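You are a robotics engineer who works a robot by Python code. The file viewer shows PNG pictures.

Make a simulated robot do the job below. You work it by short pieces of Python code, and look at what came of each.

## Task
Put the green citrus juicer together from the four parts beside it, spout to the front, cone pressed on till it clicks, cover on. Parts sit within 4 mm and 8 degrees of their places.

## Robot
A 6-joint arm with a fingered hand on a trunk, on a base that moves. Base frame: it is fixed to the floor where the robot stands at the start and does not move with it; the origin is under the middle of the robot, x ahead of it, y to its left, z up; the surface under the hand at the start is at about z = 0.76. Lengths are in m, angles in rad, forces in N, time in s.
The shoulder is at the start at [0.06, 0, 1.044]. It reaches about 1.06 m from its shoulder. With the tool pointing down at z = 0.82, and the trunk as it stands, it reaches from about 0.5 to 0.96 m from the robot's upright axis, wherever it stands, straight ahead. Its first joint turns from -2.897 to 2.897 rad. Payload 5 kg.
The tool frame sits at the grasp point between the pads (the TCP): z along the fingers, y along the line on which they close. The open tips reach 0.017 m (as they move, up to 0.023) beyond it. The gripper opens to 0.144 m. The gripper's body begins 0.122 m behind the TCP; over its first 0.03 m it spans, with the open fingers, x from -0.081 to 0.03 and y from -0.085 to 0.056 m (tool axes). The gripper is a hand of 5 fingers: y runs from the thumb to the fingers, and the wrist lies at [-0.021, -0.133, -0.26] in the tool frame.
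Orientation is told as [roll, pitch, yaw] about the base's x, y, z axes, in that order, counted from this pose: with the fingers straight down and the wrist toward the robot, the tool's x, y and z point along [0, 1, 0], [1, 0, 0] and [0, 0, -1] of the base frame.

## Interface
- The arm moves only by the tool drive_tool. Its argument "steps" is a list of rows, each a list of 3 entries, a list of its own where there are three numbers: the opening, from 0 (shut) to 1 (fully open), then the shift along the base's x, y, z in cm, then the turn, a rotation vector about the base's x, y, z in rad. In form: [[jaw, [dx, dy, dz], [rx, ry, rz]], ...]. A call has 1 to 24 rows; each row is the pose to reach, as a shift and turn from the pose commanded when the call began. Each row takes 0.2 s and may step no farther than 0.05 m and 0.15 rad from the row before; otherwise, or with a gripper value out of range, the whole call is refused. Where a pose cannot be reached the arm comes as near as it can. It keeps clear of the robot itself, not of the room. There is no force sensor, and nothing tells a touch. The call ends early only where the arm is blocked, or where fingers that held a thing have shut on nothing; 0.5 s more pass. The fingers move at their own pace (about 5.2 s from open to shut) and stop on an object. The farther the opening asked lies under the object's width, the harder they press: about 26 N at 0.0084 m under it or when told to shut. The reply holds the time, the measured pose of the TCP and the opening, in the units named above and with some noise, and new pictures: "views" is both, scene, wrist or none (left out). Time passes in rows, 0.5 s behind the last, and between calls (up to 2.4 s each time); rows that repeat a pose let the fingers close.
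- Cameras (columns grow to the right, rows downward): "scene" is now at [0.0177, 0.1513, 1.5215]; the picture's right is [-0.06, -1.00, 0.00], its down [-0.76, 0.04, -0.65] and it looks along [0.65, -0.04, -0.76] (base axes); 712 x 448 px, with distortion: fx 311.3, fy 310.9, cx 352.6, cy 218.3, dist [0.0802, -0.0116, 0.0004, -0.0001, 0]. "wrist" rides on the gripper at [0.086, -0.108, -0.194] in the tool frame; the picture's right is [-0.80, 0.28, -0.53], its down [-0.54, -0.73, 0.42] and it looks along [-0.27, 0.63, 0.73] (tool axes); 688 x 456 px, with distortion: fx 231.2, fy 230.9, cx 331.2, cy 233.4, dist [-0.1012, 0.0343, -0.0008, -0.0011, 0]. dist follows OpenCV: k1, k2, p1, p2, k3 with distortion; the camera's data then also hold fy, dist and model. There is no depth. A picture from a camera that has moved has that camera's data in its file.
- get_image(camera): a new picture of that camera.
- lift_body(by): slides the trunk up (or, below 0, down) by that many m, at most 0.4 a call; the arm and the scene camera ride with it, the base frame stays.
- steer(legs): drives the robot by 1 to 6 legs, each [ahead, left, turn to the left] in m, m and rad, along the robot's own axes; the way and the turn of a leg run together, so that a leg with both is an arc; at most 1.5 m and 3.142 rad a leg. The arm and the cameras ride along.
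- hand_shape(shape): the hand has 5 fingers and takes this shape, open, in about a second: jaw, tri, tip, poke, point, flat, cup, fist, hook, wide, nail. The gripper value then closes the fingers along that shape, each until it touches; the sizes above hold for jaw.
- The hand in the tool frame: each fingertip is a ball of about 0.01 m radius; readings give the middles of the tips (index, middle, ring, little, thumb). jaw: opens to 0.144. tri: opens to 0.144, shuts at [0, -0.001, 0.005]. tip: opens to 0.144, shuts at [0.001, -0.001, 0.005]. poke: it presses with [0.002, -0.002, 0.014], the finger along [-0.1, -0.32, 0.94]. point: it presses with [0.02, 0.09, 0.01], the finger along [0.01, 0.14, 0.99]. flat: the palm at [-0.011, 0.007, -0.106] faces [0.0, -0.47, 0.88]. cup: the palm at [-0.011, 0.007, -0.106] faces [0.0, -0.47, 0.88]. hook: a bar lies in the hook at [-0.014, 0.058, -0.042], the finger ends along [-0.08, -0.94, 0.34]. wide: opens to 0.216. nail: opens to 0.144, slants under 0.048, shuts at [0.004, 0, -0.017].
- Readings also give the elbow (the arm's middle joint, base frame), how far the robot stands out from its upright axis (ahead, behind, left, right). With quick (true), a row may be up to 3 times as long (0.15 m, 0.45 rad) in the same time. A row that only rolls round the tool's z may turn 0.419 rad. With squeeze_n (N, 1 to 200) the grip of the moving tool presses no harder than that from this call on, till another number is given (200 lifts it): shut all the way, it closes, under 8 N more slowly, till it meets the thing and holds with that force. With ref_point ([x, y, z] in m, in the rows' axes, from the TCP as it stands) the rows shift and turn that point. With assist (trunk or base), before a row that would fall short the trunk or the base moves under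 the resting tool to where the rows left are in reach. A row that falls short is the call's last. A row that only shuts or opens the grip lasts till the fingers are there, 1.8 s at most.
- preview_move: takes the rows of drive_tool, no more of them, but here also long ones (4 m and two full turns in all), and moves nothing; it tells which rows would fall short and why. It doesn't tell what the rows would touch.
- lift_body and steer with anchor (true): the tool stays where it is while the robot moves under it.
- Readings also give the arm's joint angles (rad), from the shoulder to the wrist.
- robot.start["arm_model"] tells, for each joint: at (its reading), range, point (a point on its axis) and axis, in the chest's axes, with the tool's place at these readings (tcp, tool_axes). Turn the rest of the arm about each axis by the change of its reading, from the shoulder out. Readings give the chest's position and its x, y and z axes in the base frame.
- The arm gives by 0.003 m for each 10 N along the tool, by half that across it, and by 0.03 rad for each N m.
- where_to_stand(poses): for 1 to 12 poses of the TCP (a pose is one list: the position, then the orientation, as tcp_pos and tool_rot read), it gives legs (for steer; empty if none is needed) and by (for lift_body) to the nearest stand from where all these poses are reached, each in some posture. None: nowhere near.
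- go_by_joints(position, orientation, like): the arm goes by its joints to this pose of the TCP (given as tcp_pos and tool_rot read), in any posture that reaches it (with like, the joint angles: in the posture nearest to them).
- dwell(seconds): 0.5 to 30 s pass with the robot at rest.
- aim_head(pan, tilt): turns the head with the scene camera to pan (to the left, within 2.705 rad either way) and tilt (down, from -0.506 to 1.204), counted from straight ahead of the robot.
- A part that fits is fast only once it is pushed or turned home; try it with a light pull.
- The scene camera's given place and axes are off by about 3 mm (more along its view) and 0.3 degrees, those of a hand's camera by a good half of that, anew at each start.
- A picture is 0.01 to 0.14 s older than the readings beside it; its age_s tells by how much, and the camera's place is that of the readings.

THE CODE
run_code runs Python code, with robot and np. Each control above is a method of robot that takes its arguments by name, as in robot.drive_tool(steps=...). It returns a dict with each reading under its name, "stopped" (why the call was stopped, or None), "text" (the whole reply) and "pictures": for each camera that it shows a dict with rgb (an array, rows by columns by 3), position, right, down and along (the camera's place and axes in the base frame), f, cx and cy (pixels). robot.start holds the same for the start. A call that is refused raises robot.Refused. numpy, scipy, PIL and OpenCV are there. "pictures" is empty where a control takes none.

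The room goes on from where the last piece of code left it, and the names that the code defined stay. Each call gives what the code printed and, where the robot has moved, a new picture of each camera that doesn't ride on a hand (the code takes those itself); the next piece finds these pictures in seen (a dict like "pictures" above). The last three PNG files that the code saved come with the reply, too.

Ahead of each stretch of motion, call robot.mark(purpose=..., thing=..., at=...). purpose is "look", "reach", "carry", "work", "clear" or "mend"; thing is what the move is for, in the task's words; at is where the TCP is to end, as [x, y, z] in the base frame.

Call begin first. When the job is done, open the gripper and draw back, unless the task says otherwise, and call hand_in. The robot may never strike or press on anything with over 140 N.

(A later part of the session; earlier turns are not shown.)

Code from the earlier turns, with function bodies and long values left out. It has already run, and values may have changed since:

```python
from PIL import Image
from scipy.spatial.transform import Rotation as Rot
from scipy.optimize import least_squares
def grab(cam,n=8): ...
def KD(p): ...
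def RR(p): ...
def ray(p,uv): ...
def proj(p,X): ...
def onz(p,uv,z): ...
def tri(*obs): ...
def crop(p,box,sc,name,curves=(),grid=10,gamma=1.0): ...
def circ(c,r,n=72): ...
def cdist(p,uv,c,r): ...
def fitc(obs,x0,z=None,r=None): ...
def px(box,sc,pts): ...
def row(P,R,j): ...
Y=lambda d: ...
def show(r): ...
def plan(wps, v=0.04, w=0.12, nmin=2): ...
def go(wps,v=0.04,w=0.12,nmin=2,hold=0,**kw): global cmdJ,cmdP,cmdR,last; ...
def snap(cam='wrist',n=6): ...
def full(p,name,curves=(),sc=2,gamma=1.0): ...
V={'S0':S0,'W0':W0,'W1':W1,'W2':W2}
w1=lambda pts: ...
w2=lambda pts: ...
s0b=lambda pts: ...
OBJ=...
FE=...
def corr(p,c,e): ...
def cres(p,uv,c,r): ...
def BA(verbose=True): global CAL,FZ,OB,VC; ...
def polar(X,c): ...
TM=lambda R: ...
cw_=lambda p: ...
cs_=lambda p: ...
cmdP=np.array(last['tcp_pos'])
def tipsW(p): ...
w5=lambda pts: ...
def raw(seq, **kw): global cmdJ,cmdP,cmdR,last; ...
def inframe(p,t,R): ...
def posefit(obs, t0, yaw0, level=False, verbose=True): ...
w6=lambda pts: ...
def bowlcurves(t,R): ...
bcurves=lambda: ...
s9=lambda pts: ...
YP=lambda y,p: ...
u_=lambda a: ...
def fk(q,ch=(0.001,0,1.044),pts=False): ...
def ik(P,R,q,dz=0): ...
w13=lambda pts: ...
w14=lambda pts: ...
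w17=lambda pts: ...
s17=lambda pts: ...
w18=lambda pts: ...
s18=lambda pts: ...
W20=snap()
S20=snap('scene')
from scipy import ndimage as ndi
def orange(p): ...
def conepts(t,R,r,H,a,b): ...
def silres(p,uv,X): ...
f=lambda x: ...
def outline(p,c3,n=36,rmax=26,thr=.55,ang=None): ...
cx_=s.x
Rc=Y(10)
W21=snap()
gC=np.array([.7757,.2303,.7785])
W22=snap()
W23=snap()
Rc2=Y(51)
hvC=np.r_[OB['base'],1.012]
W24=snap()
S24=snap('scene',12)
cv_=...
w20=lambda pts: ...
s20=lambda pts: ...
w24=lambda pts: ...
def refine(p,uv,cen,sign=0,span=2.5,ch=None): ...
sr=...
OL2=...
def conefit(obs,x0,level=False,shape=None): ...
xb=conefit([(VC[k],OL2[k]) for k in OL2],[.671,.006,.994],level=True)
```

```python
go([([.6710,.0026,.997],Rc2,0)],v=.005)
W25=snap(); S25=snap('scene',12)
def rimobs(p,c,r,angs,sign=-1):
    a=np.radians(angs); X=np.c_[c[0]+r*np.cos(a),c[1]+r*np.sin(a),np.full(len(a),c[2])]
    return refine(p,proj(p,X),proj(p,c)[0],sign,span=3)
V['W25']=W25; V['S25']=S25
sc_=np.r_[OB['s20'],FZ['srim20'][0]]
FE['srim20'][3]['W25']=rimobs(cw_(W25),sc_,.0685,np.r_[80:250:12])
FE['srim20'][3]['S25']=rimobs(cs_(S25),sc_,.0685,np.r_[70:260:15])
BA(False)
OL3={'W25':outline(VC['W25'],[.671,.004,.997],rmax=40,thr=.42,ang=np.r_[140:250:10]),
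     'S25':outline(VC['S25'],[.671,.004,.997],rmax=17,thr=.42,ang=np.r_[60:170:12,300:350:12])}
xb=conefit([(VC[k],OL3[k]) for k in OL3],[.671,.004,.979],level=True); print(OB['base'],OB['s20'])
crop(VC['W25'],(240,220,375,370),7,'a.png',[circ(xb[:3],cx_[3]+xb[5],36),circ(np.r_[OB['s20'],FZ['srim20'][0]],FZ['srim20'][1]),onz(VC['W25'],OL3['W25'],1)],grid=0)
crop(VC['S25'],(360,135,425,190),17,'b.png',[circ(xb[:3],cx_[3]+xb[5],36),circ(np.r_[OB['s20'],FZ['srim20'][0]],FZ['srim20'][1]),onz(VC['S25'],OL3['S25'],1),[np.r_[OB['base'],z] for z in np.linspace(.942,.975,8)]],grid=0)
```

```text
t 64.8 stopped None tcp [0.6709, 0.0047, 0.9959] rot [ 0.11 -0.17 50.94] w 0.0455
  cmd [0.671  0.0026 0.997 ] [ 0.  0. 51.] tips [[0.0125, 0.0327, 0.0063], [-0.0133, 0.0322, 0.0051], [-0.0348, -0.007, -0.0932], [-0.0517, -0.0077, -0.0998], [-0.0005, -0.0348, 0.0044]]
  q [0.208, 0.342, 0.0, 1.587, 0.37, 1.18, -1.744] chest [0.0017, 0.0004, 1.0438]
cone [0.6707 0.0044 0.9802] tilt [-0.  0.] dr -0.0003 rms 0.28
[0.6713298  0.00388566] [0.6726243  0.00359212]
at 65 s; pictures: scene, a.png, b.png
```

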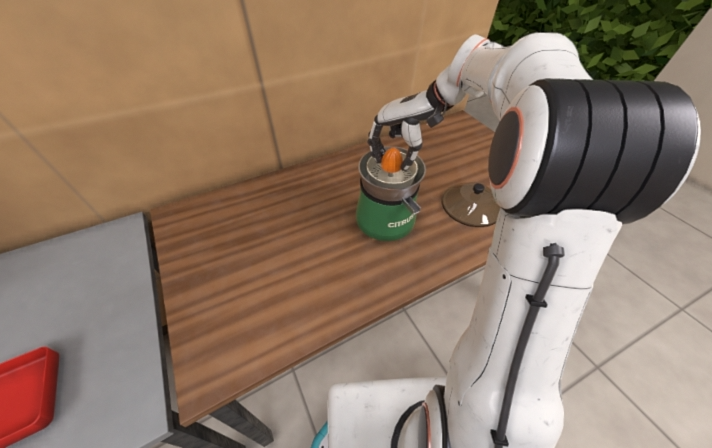

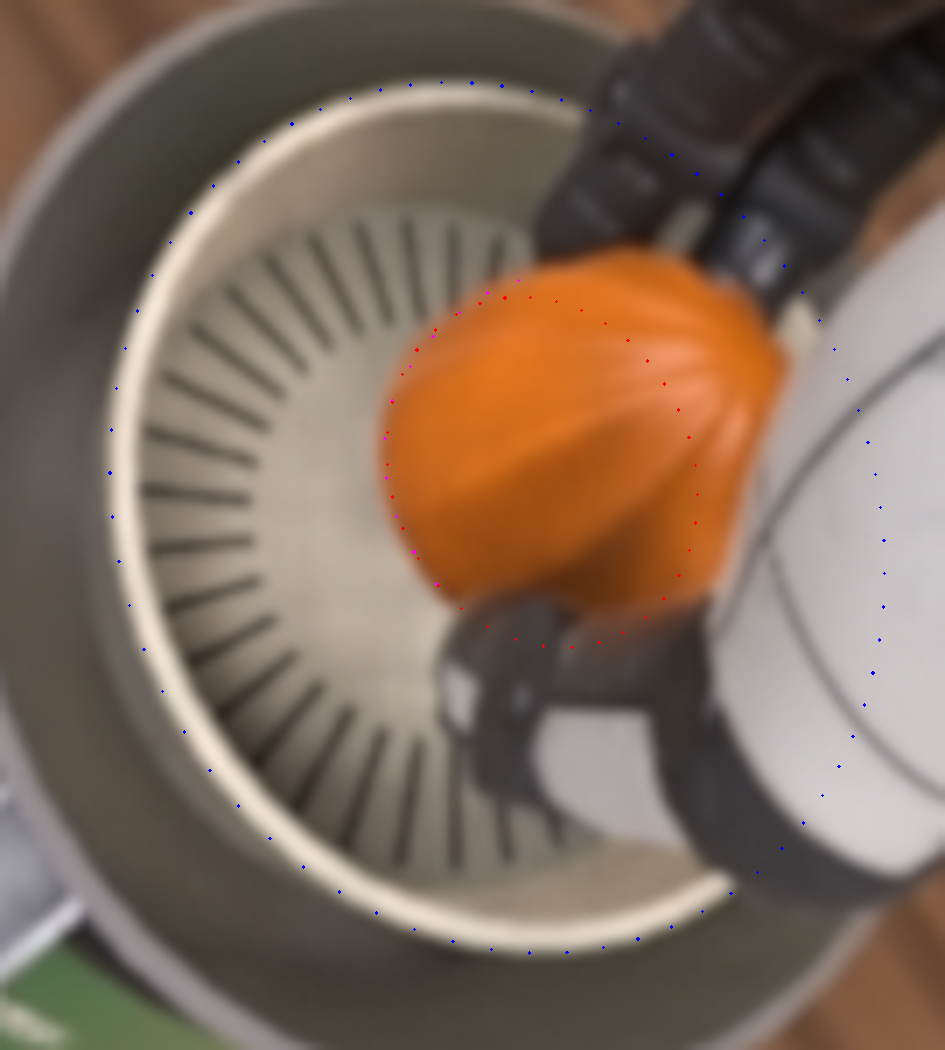

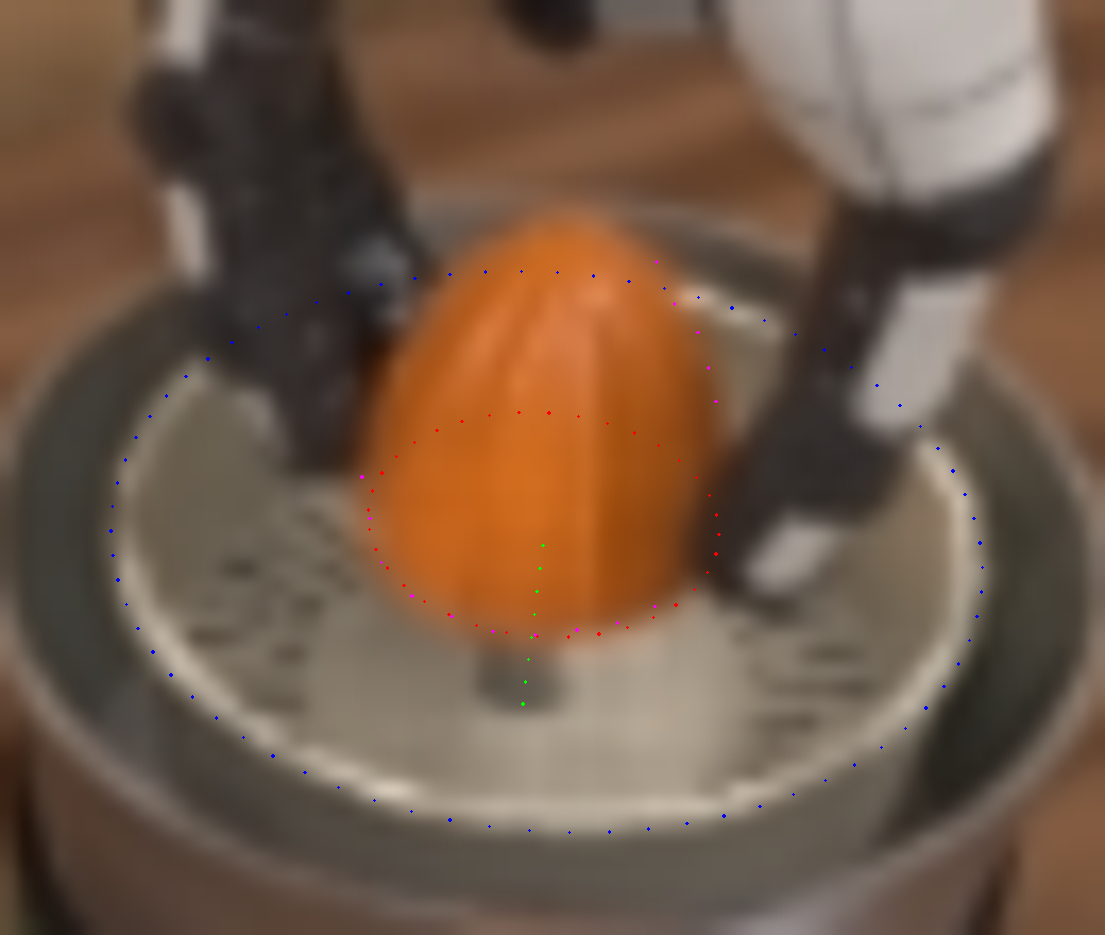

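```python
go([([.6710,.0024,.977],Rc2,0)],v=.004)
W26=snap(); S26=snap('scene')
def side(ps,box,sc,name):
    ims=[]
    for p in ps: crop(p,box,sc,'/tmp/t.png'); ims.append(np.array(Image.open('/tmp/t.png')))
    Image.fromarray(np.concatenate(ims,1)).save(name)
side([W25,W26],(280,235,365,330),8,'a.png'); side([S25,S26],(355,130,430,215),9,'b.png')
```

```text
t 66.5 stopped None tcp [0.6712, 0.0033, 0.9778] rot [-0.06 -0.23 51.11] w 0.0453
  cmd [0.671  0.0024 0.977 ] [ 0.  0. 51.] tips [[0.0125, 0.0327, 0.0063], [-0.0126, 0.032, 0.0045], [-0.0348, -0.007, -0.0932], [-0.0517, -0.0077, -0.0998], [-0.0005, -0.0348, 0.0044]]
  q [0.209, 0.36, 0.0, 1.609, 0.401, 1.141, -1.765] chest [0.0019, 0.0004, 1.0438]
at 67 s; pictures: scene, a.png, t.png, b.png
```

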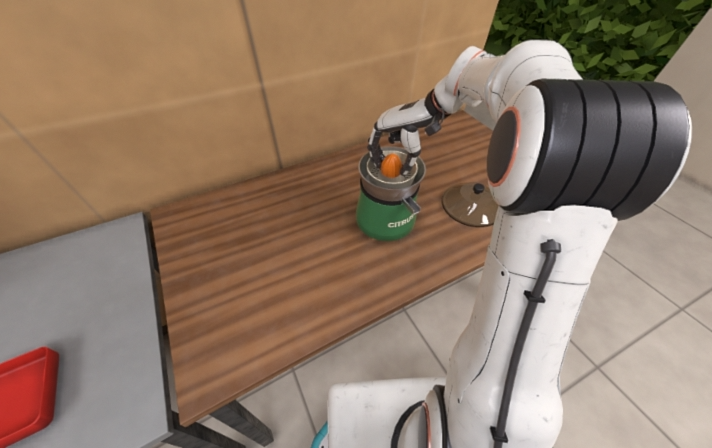

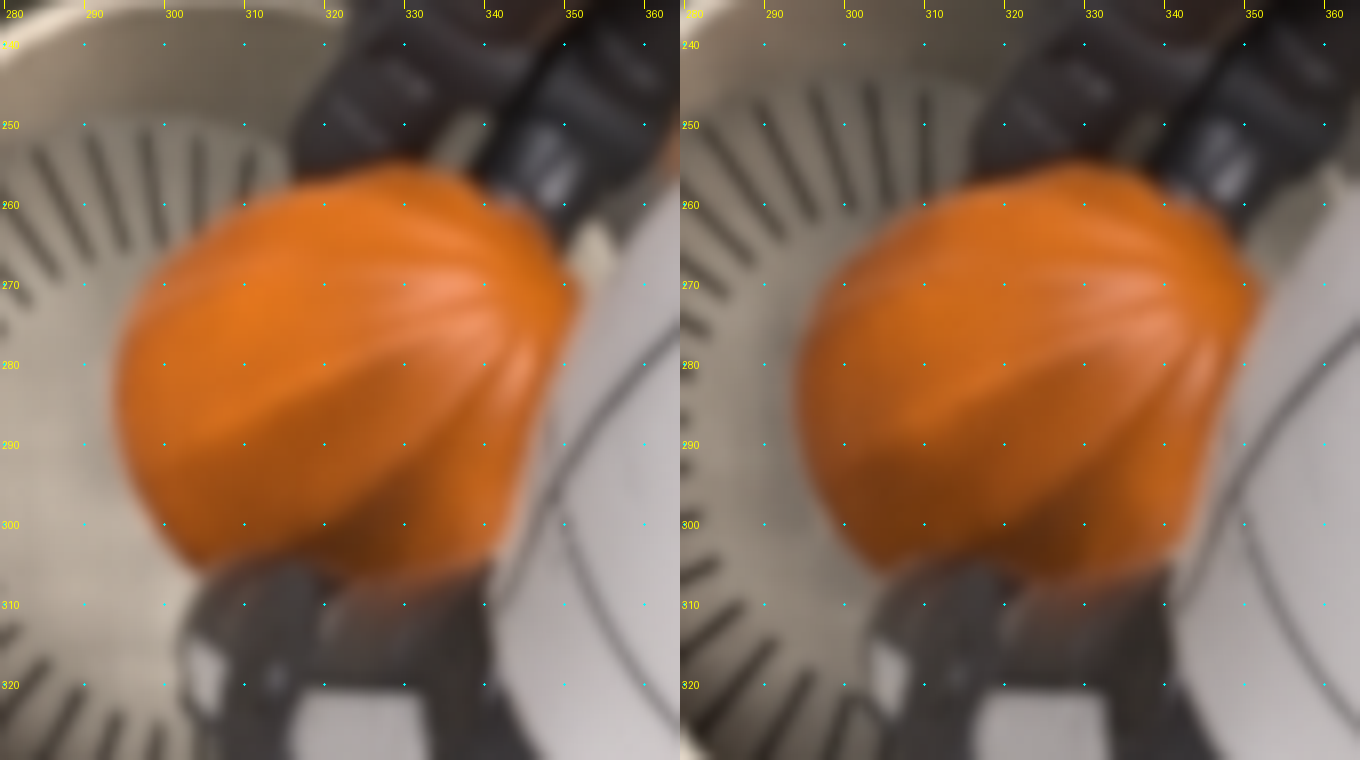

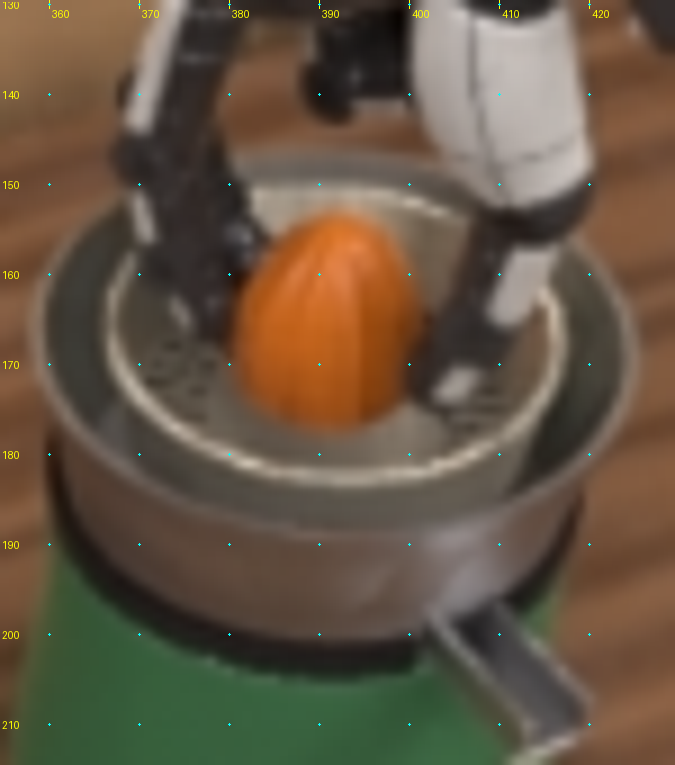

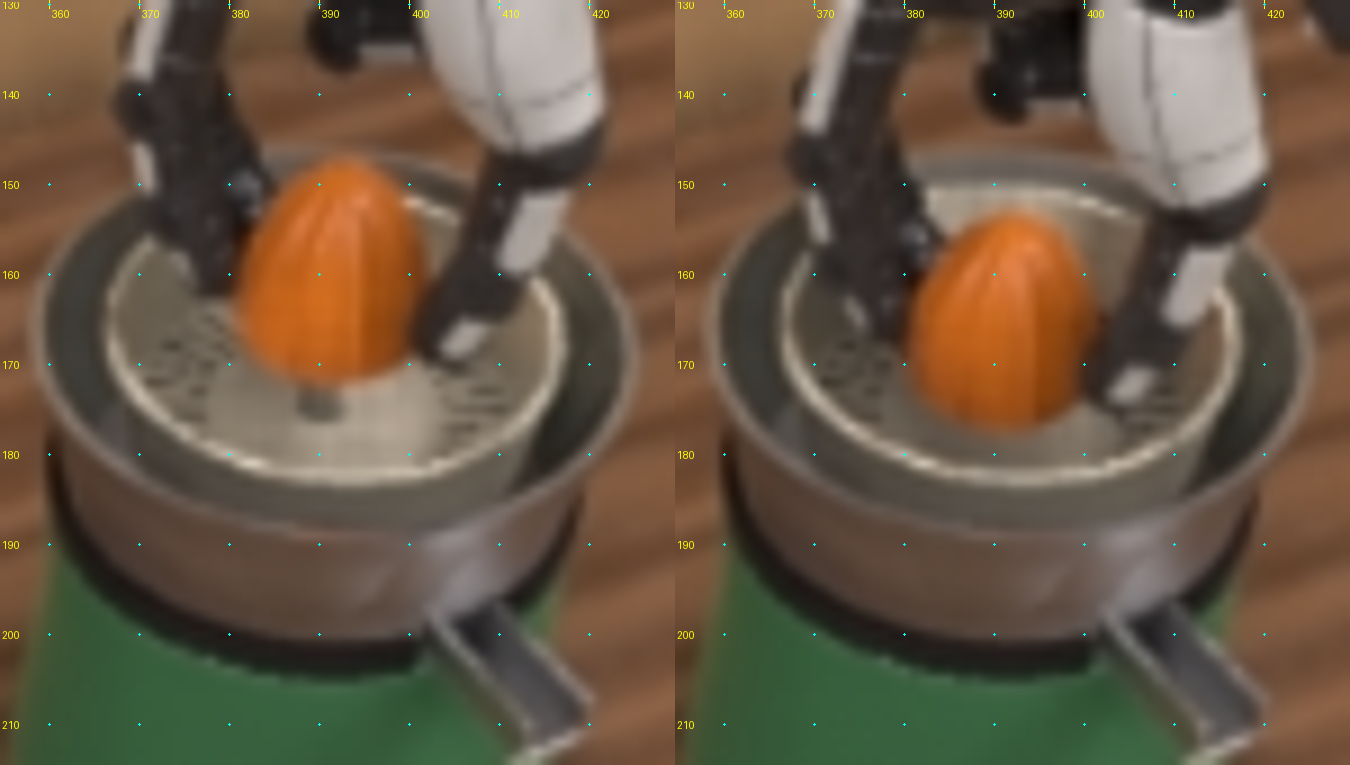

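```python
def side(ps,box,sc,name):
    x0,y0,x1,y1=box; ims=[]
    for p in ps:
        crop(p,box,sc,name); ims.append(np.array(Image.open(name)))
    Image.fromarray(np.concatenate(ims,1)).save(name)
robot.mark(purpose='work',thing='cone',at=[.671,.004,.96])
go([([.6710,.0027,.958],Rc2,0)],v=.004,squeeze_n=35)
W27=snap(); S27=snap('scene')
side([W26,W27],(250,215,365,360),6,'a.png'); side([S26,S27],(355,130,430,215),9,'b.png')
```

```text
t 68.1 stopped None tcp [0.672, 0.0038, 0.9627] rot [-0.11 -0.46 50.82] w 0.0457
  cmd [0.671  0.0027 0.958 ] [ 0.  0. 51.] tips [[0.012, 0.033, 0.0044], [-0.0126, 0.032, 0.0045], [-0.0348, -0.007, -0.0932], [-0.0517, -0.0077, -0.0998], [-0.0004, -0.0351, 0.0041]]
  q [0.209, 0.374, 0.0, 1.63, 0.431, 1.105, -1.782] chest [0.0015, 0.0002, 1.0439]
at 68 s; pictures: scene, a.png, b.png
```

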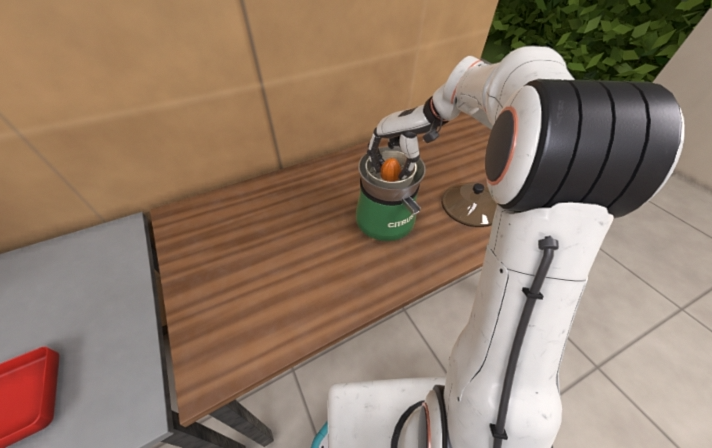

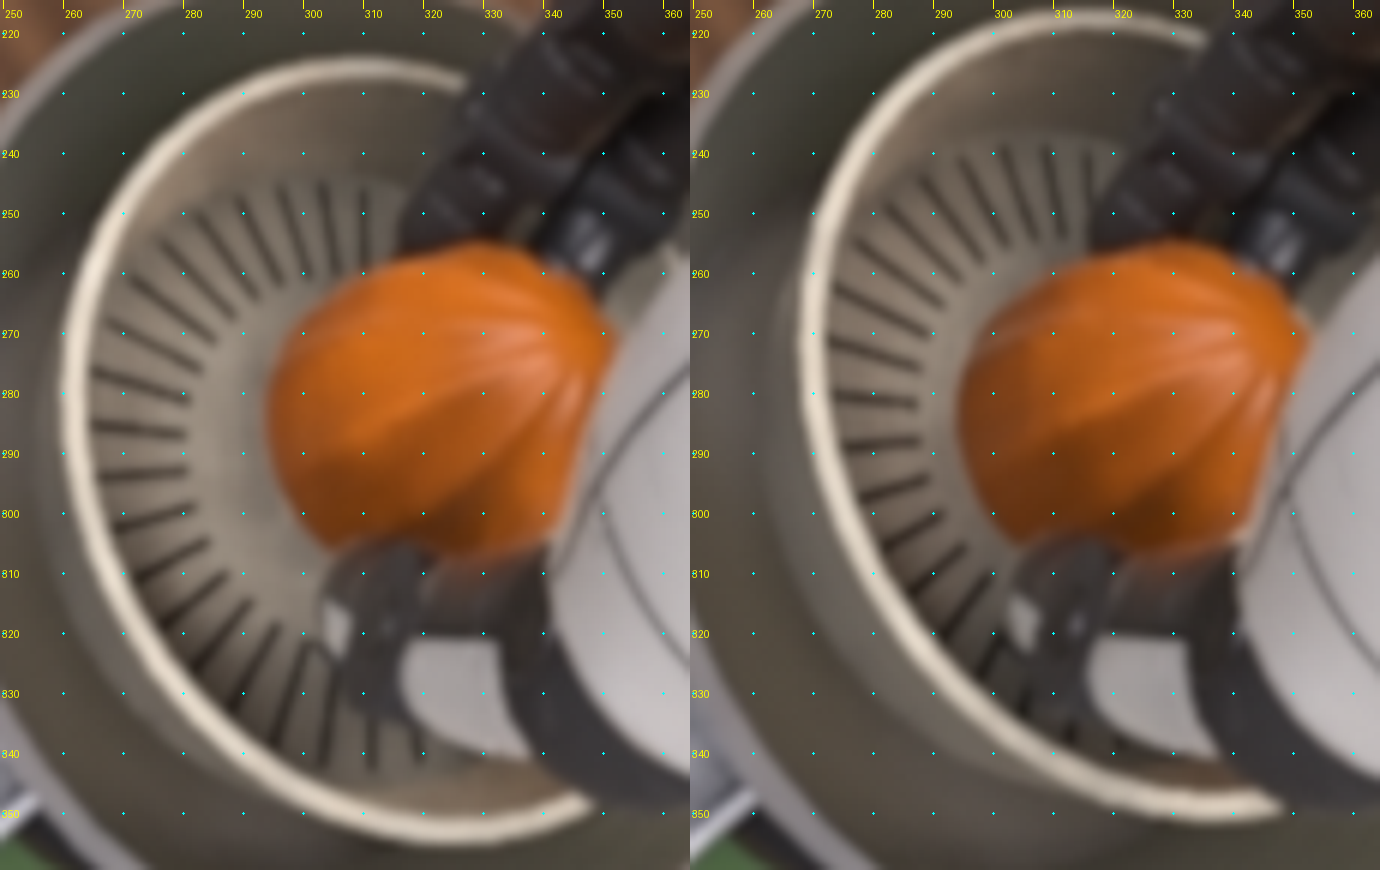

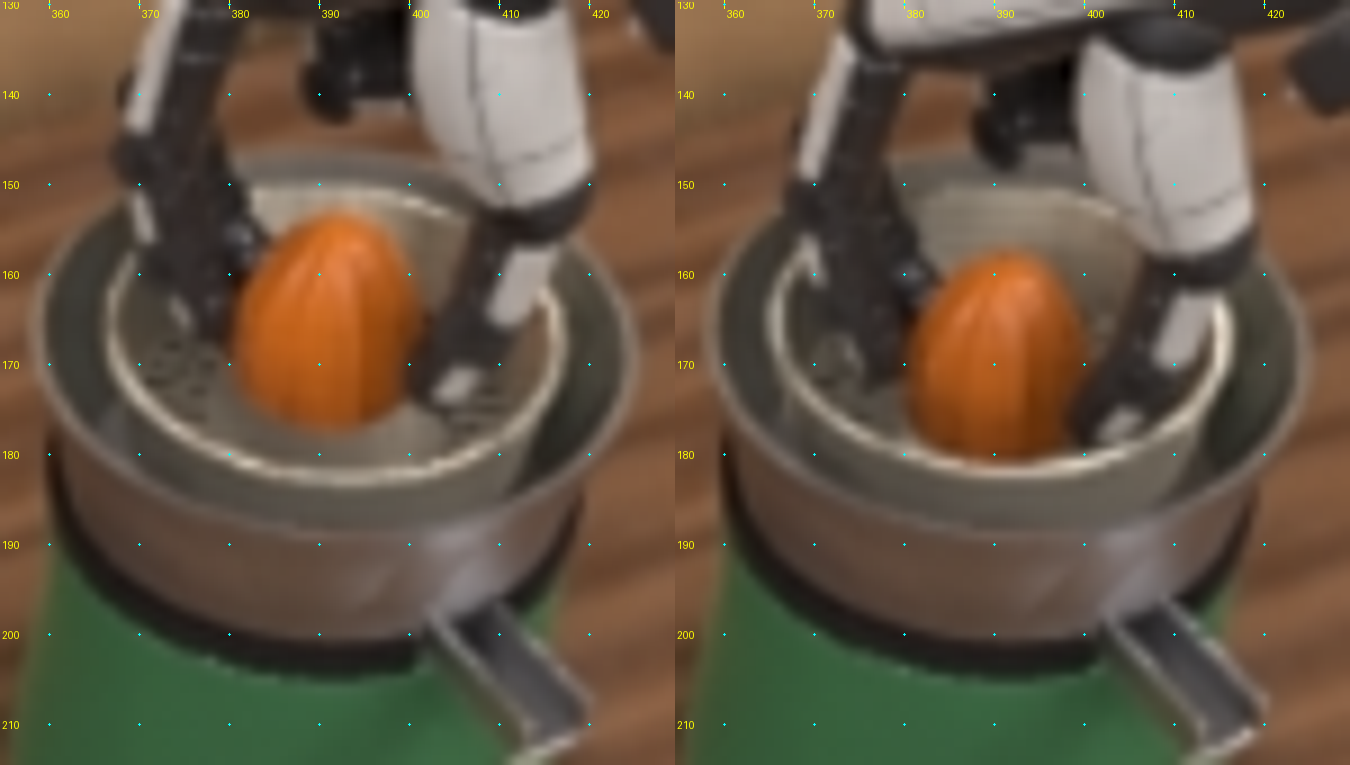

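```python
V['W27']=W27; V['S27']=S27
bc_=np.r_[OB['b20'],FZ['rim20'][0]]
crop(cw_(W27),(230,190,400,390),6,'a.png',[circ(bc_,.0896),circ(sc_,.0685),tipsW(W27)],gamma=.6)
crop(cs_(S27),(350,135,430,200),14,'b.png',[circ(bc_,.0896),circ(sc_,.0685),tipsW(W27)],gamma=.6)
```

```text
at 68 s; pictures: a.png, b.png
```

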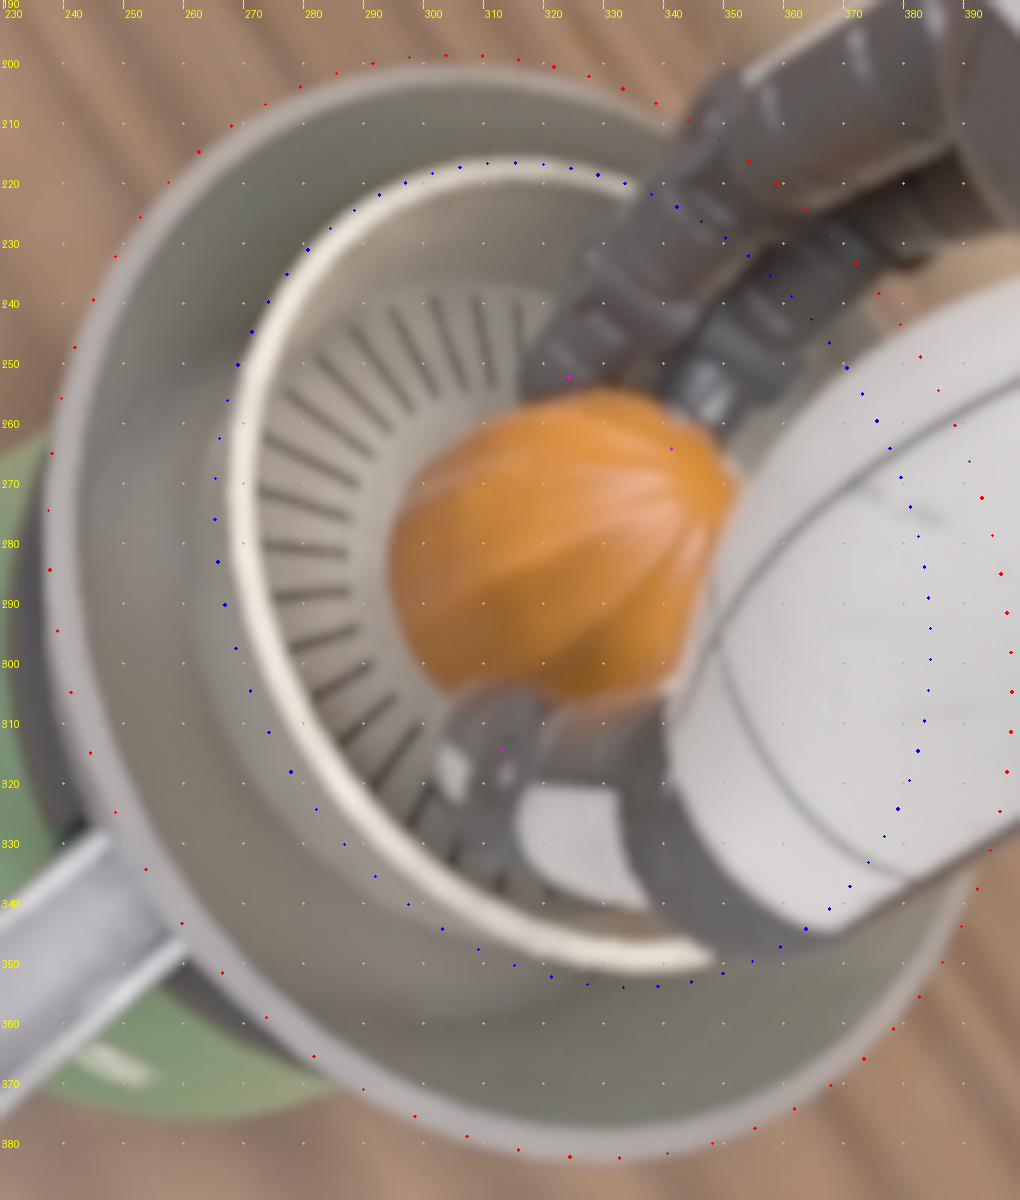

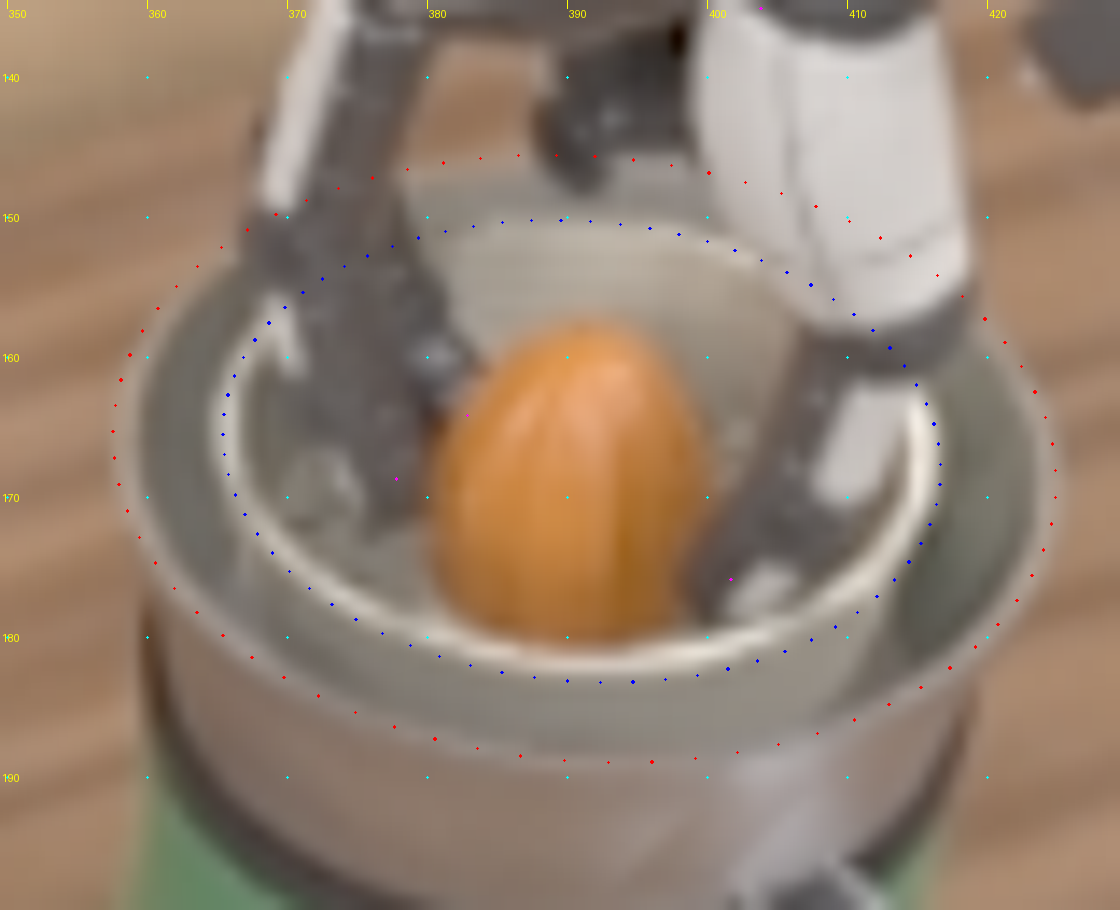

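```python
go([([.6710,.0027,.952],Rc2,0)],v=.002)
W28=snap(); S28=snap('scene')
side([W27,W28],(235,195,365,390),5,'a.png'); side([S27,S28],(355,130,430,215),9,'b.png')
```

```text
t 69.3 stopped None tcp [0.6721, 0.0036, 0.9625] rot [-0.29 -0.63 50.99] w 0.0457
  cmd [0.671  0.0027 0.952 ] [ 0.  0. 51.] tips [[0.012, 0.033, 0.0044], [-0.0126, 0.032, 0.0045], [-0.0348, -0.007, -0.0932], [-0.0517, -0.0077, -0.0998], [-0.0004, -0.0351, 0.0041]]
  q [0.209, 0.375, 0.0, 1.632, 0.436, 1.101, -1.785] chest [0.0001, -0.0006, 1.0438]
at 69 s; pictures: scene, a.png, b.png
```

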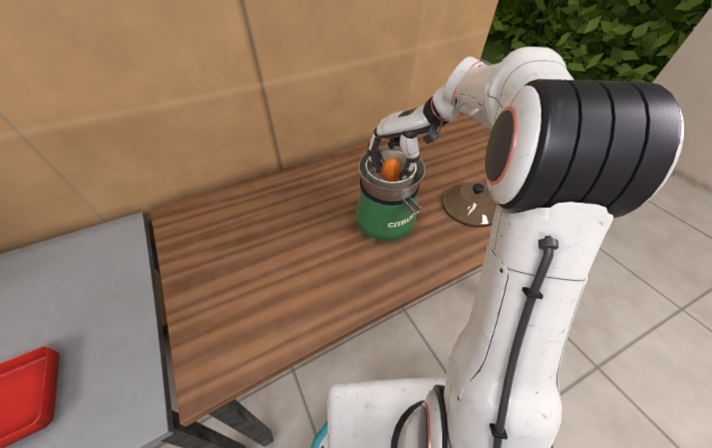

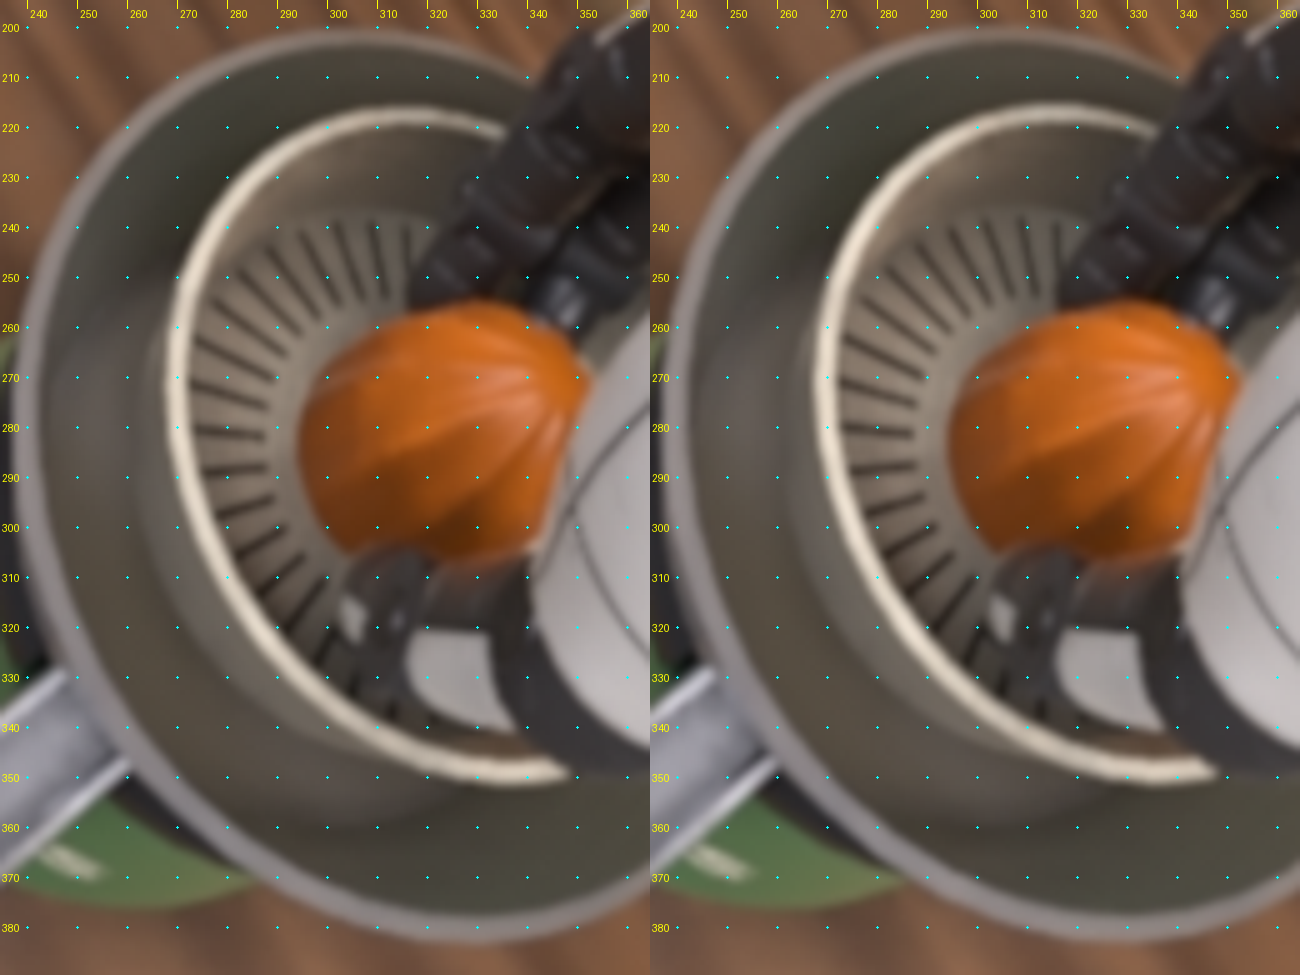

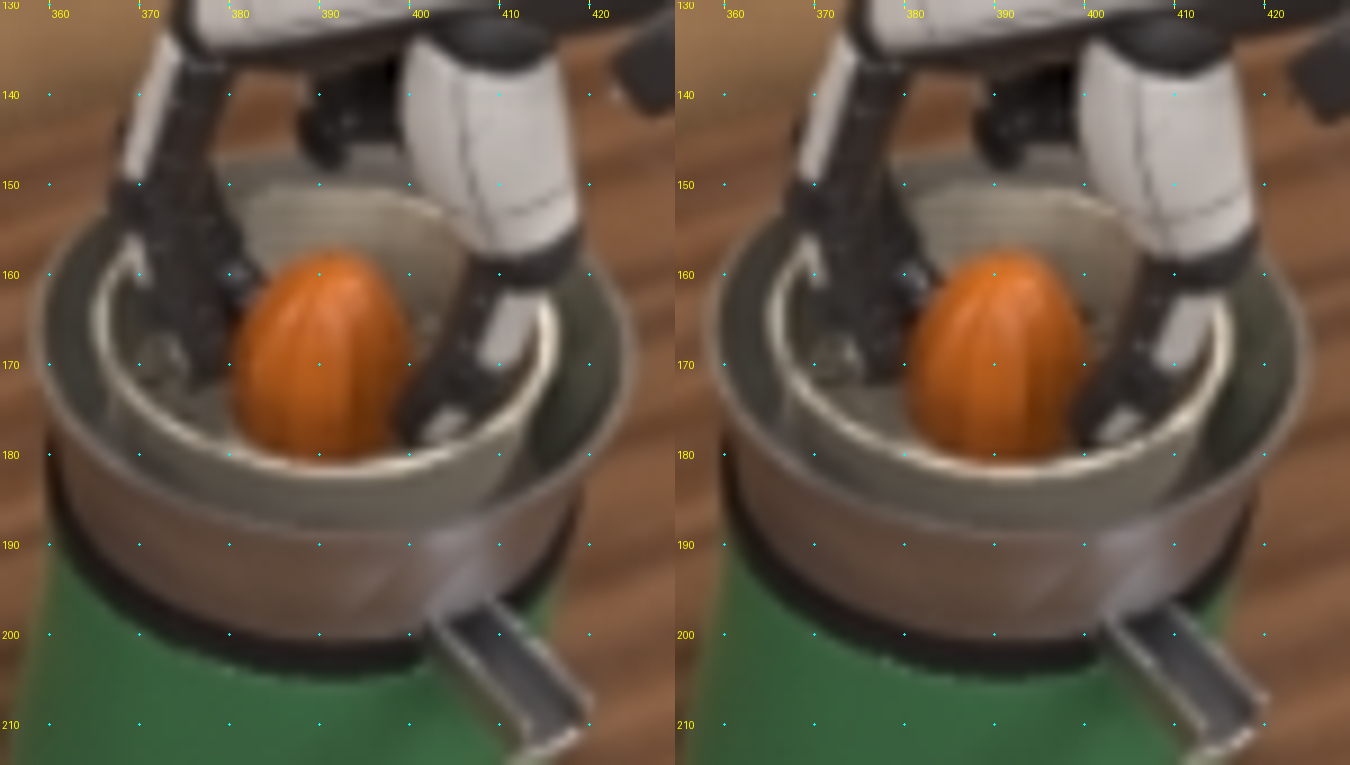

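```python
robot.mark(purpose='work',thing='cone',at=[.671,.003,.970])
go([([.6712,.0030,.970],Rc2,0)],v=.0025,squeeze_n=4)
W29=snap(); S29=snap('scene')
side([W28,W29],(235,195,365,390),5,'a.png'); side([S28,S29],(355,130,430,215),9,'b.png')
def ctop(p):
    o=orange(p)[150:170,389:394].mean(1); i=np.argmax(o>.4); return 150+i-1+(.4-o[i-1])/(o[i]-o[i-1])
print([round(ctop(p),2) for p in (S26,S27,S28,S29)])
```

```text
t 71.6 stopped None tcp [0.6718, 0.0043, 0.9677] rot [ 0.17 -0.11 50.99] w 0.0485
  cmd [0.6712 0.003  0.97  ] [ 0.  0. 51.] tips [[0.0125, 0.0342, 0.006], [-0.013, 0.0341, 0.0057], [-0.0357, -0.0081, -0.0888], [-0.0513, -0.0089, -0.0972], [0.0003, -0.0361, 0.0039]]
  q [0.208, 0.367, 0.0, 1.623, 0.412, 1.122, -1.77] chest [0.0013, 0.0002, 1.0438]
[np.float64(153.64), np.float64(157.85), np.float64(157.81), np.float64(157.87)]
at 72 s; pictures: scene, a.png, b.png
```

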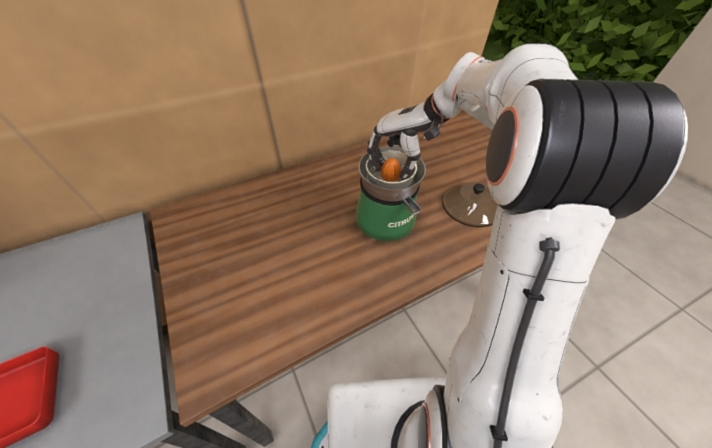

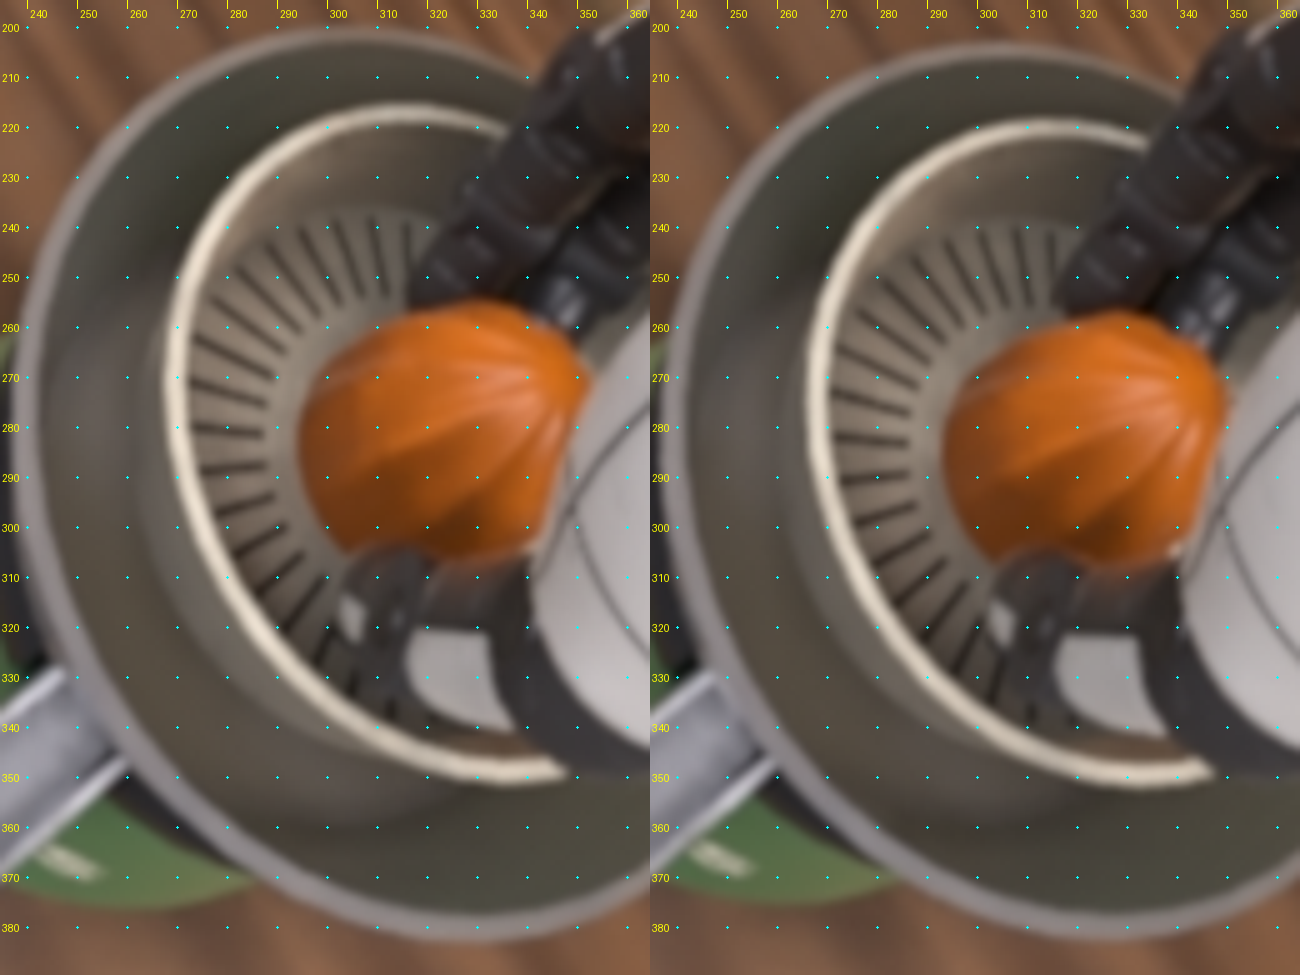

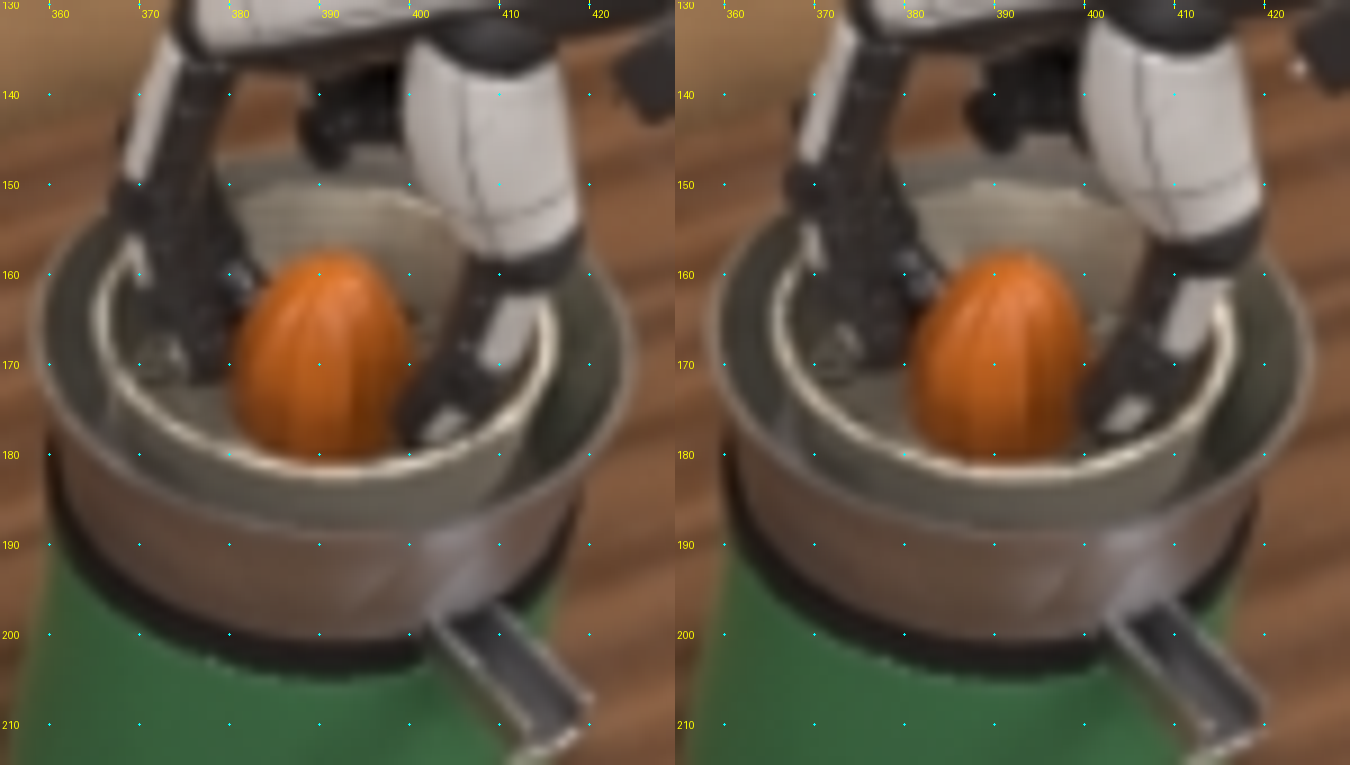

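```python
robot.mark(purpose='clear',thing='cone',at=[.671,.003,1.04])
p0=cmdP.copy()
raw([(p0+[0,0,z],Rc2,j) for z,j in [(.0006,.42),(.003,.44),(.010,.45),(.025,.45),(.045,.45),(.062,.45),(.07,.45)]])
W30=snap(); S30=snap('scene',12)
crop(cw_(W30),(210,210,380,400),6,'a.png',[circ(bc_,.0896),circ(sc_,.0685)],gamma=.8)
crop(cs_(S30),(350,135,430,215),13,'b.png',[circ(bc_,.0896),circ(sc_,.0685)],gamma=.8)
```

```text
t 74.4 stopped None tcp [0.6718, 0.0015, 1.0398] rot [ 0.17 -0.11 50.99] w 0.065
  cmd [0.6712 0.003  1.04  ] [ 0.  0. 51.] tips [[0.013, 0.042, 0.0057], [-0.0116, 0.0428, 0.006], [-0.035, -0.0101, -0.0784], [-0.0522, -0.0115, -0.088], [0.0005, -0.0444, 0.0043]]
  q [0.208, 0.318, 0.0, 1.513, 0.302, 1.272, -1.702] chest [0.0008, 0.0001, 1.0437]
at 74 s; pictures: scene, a.png, b.png
```

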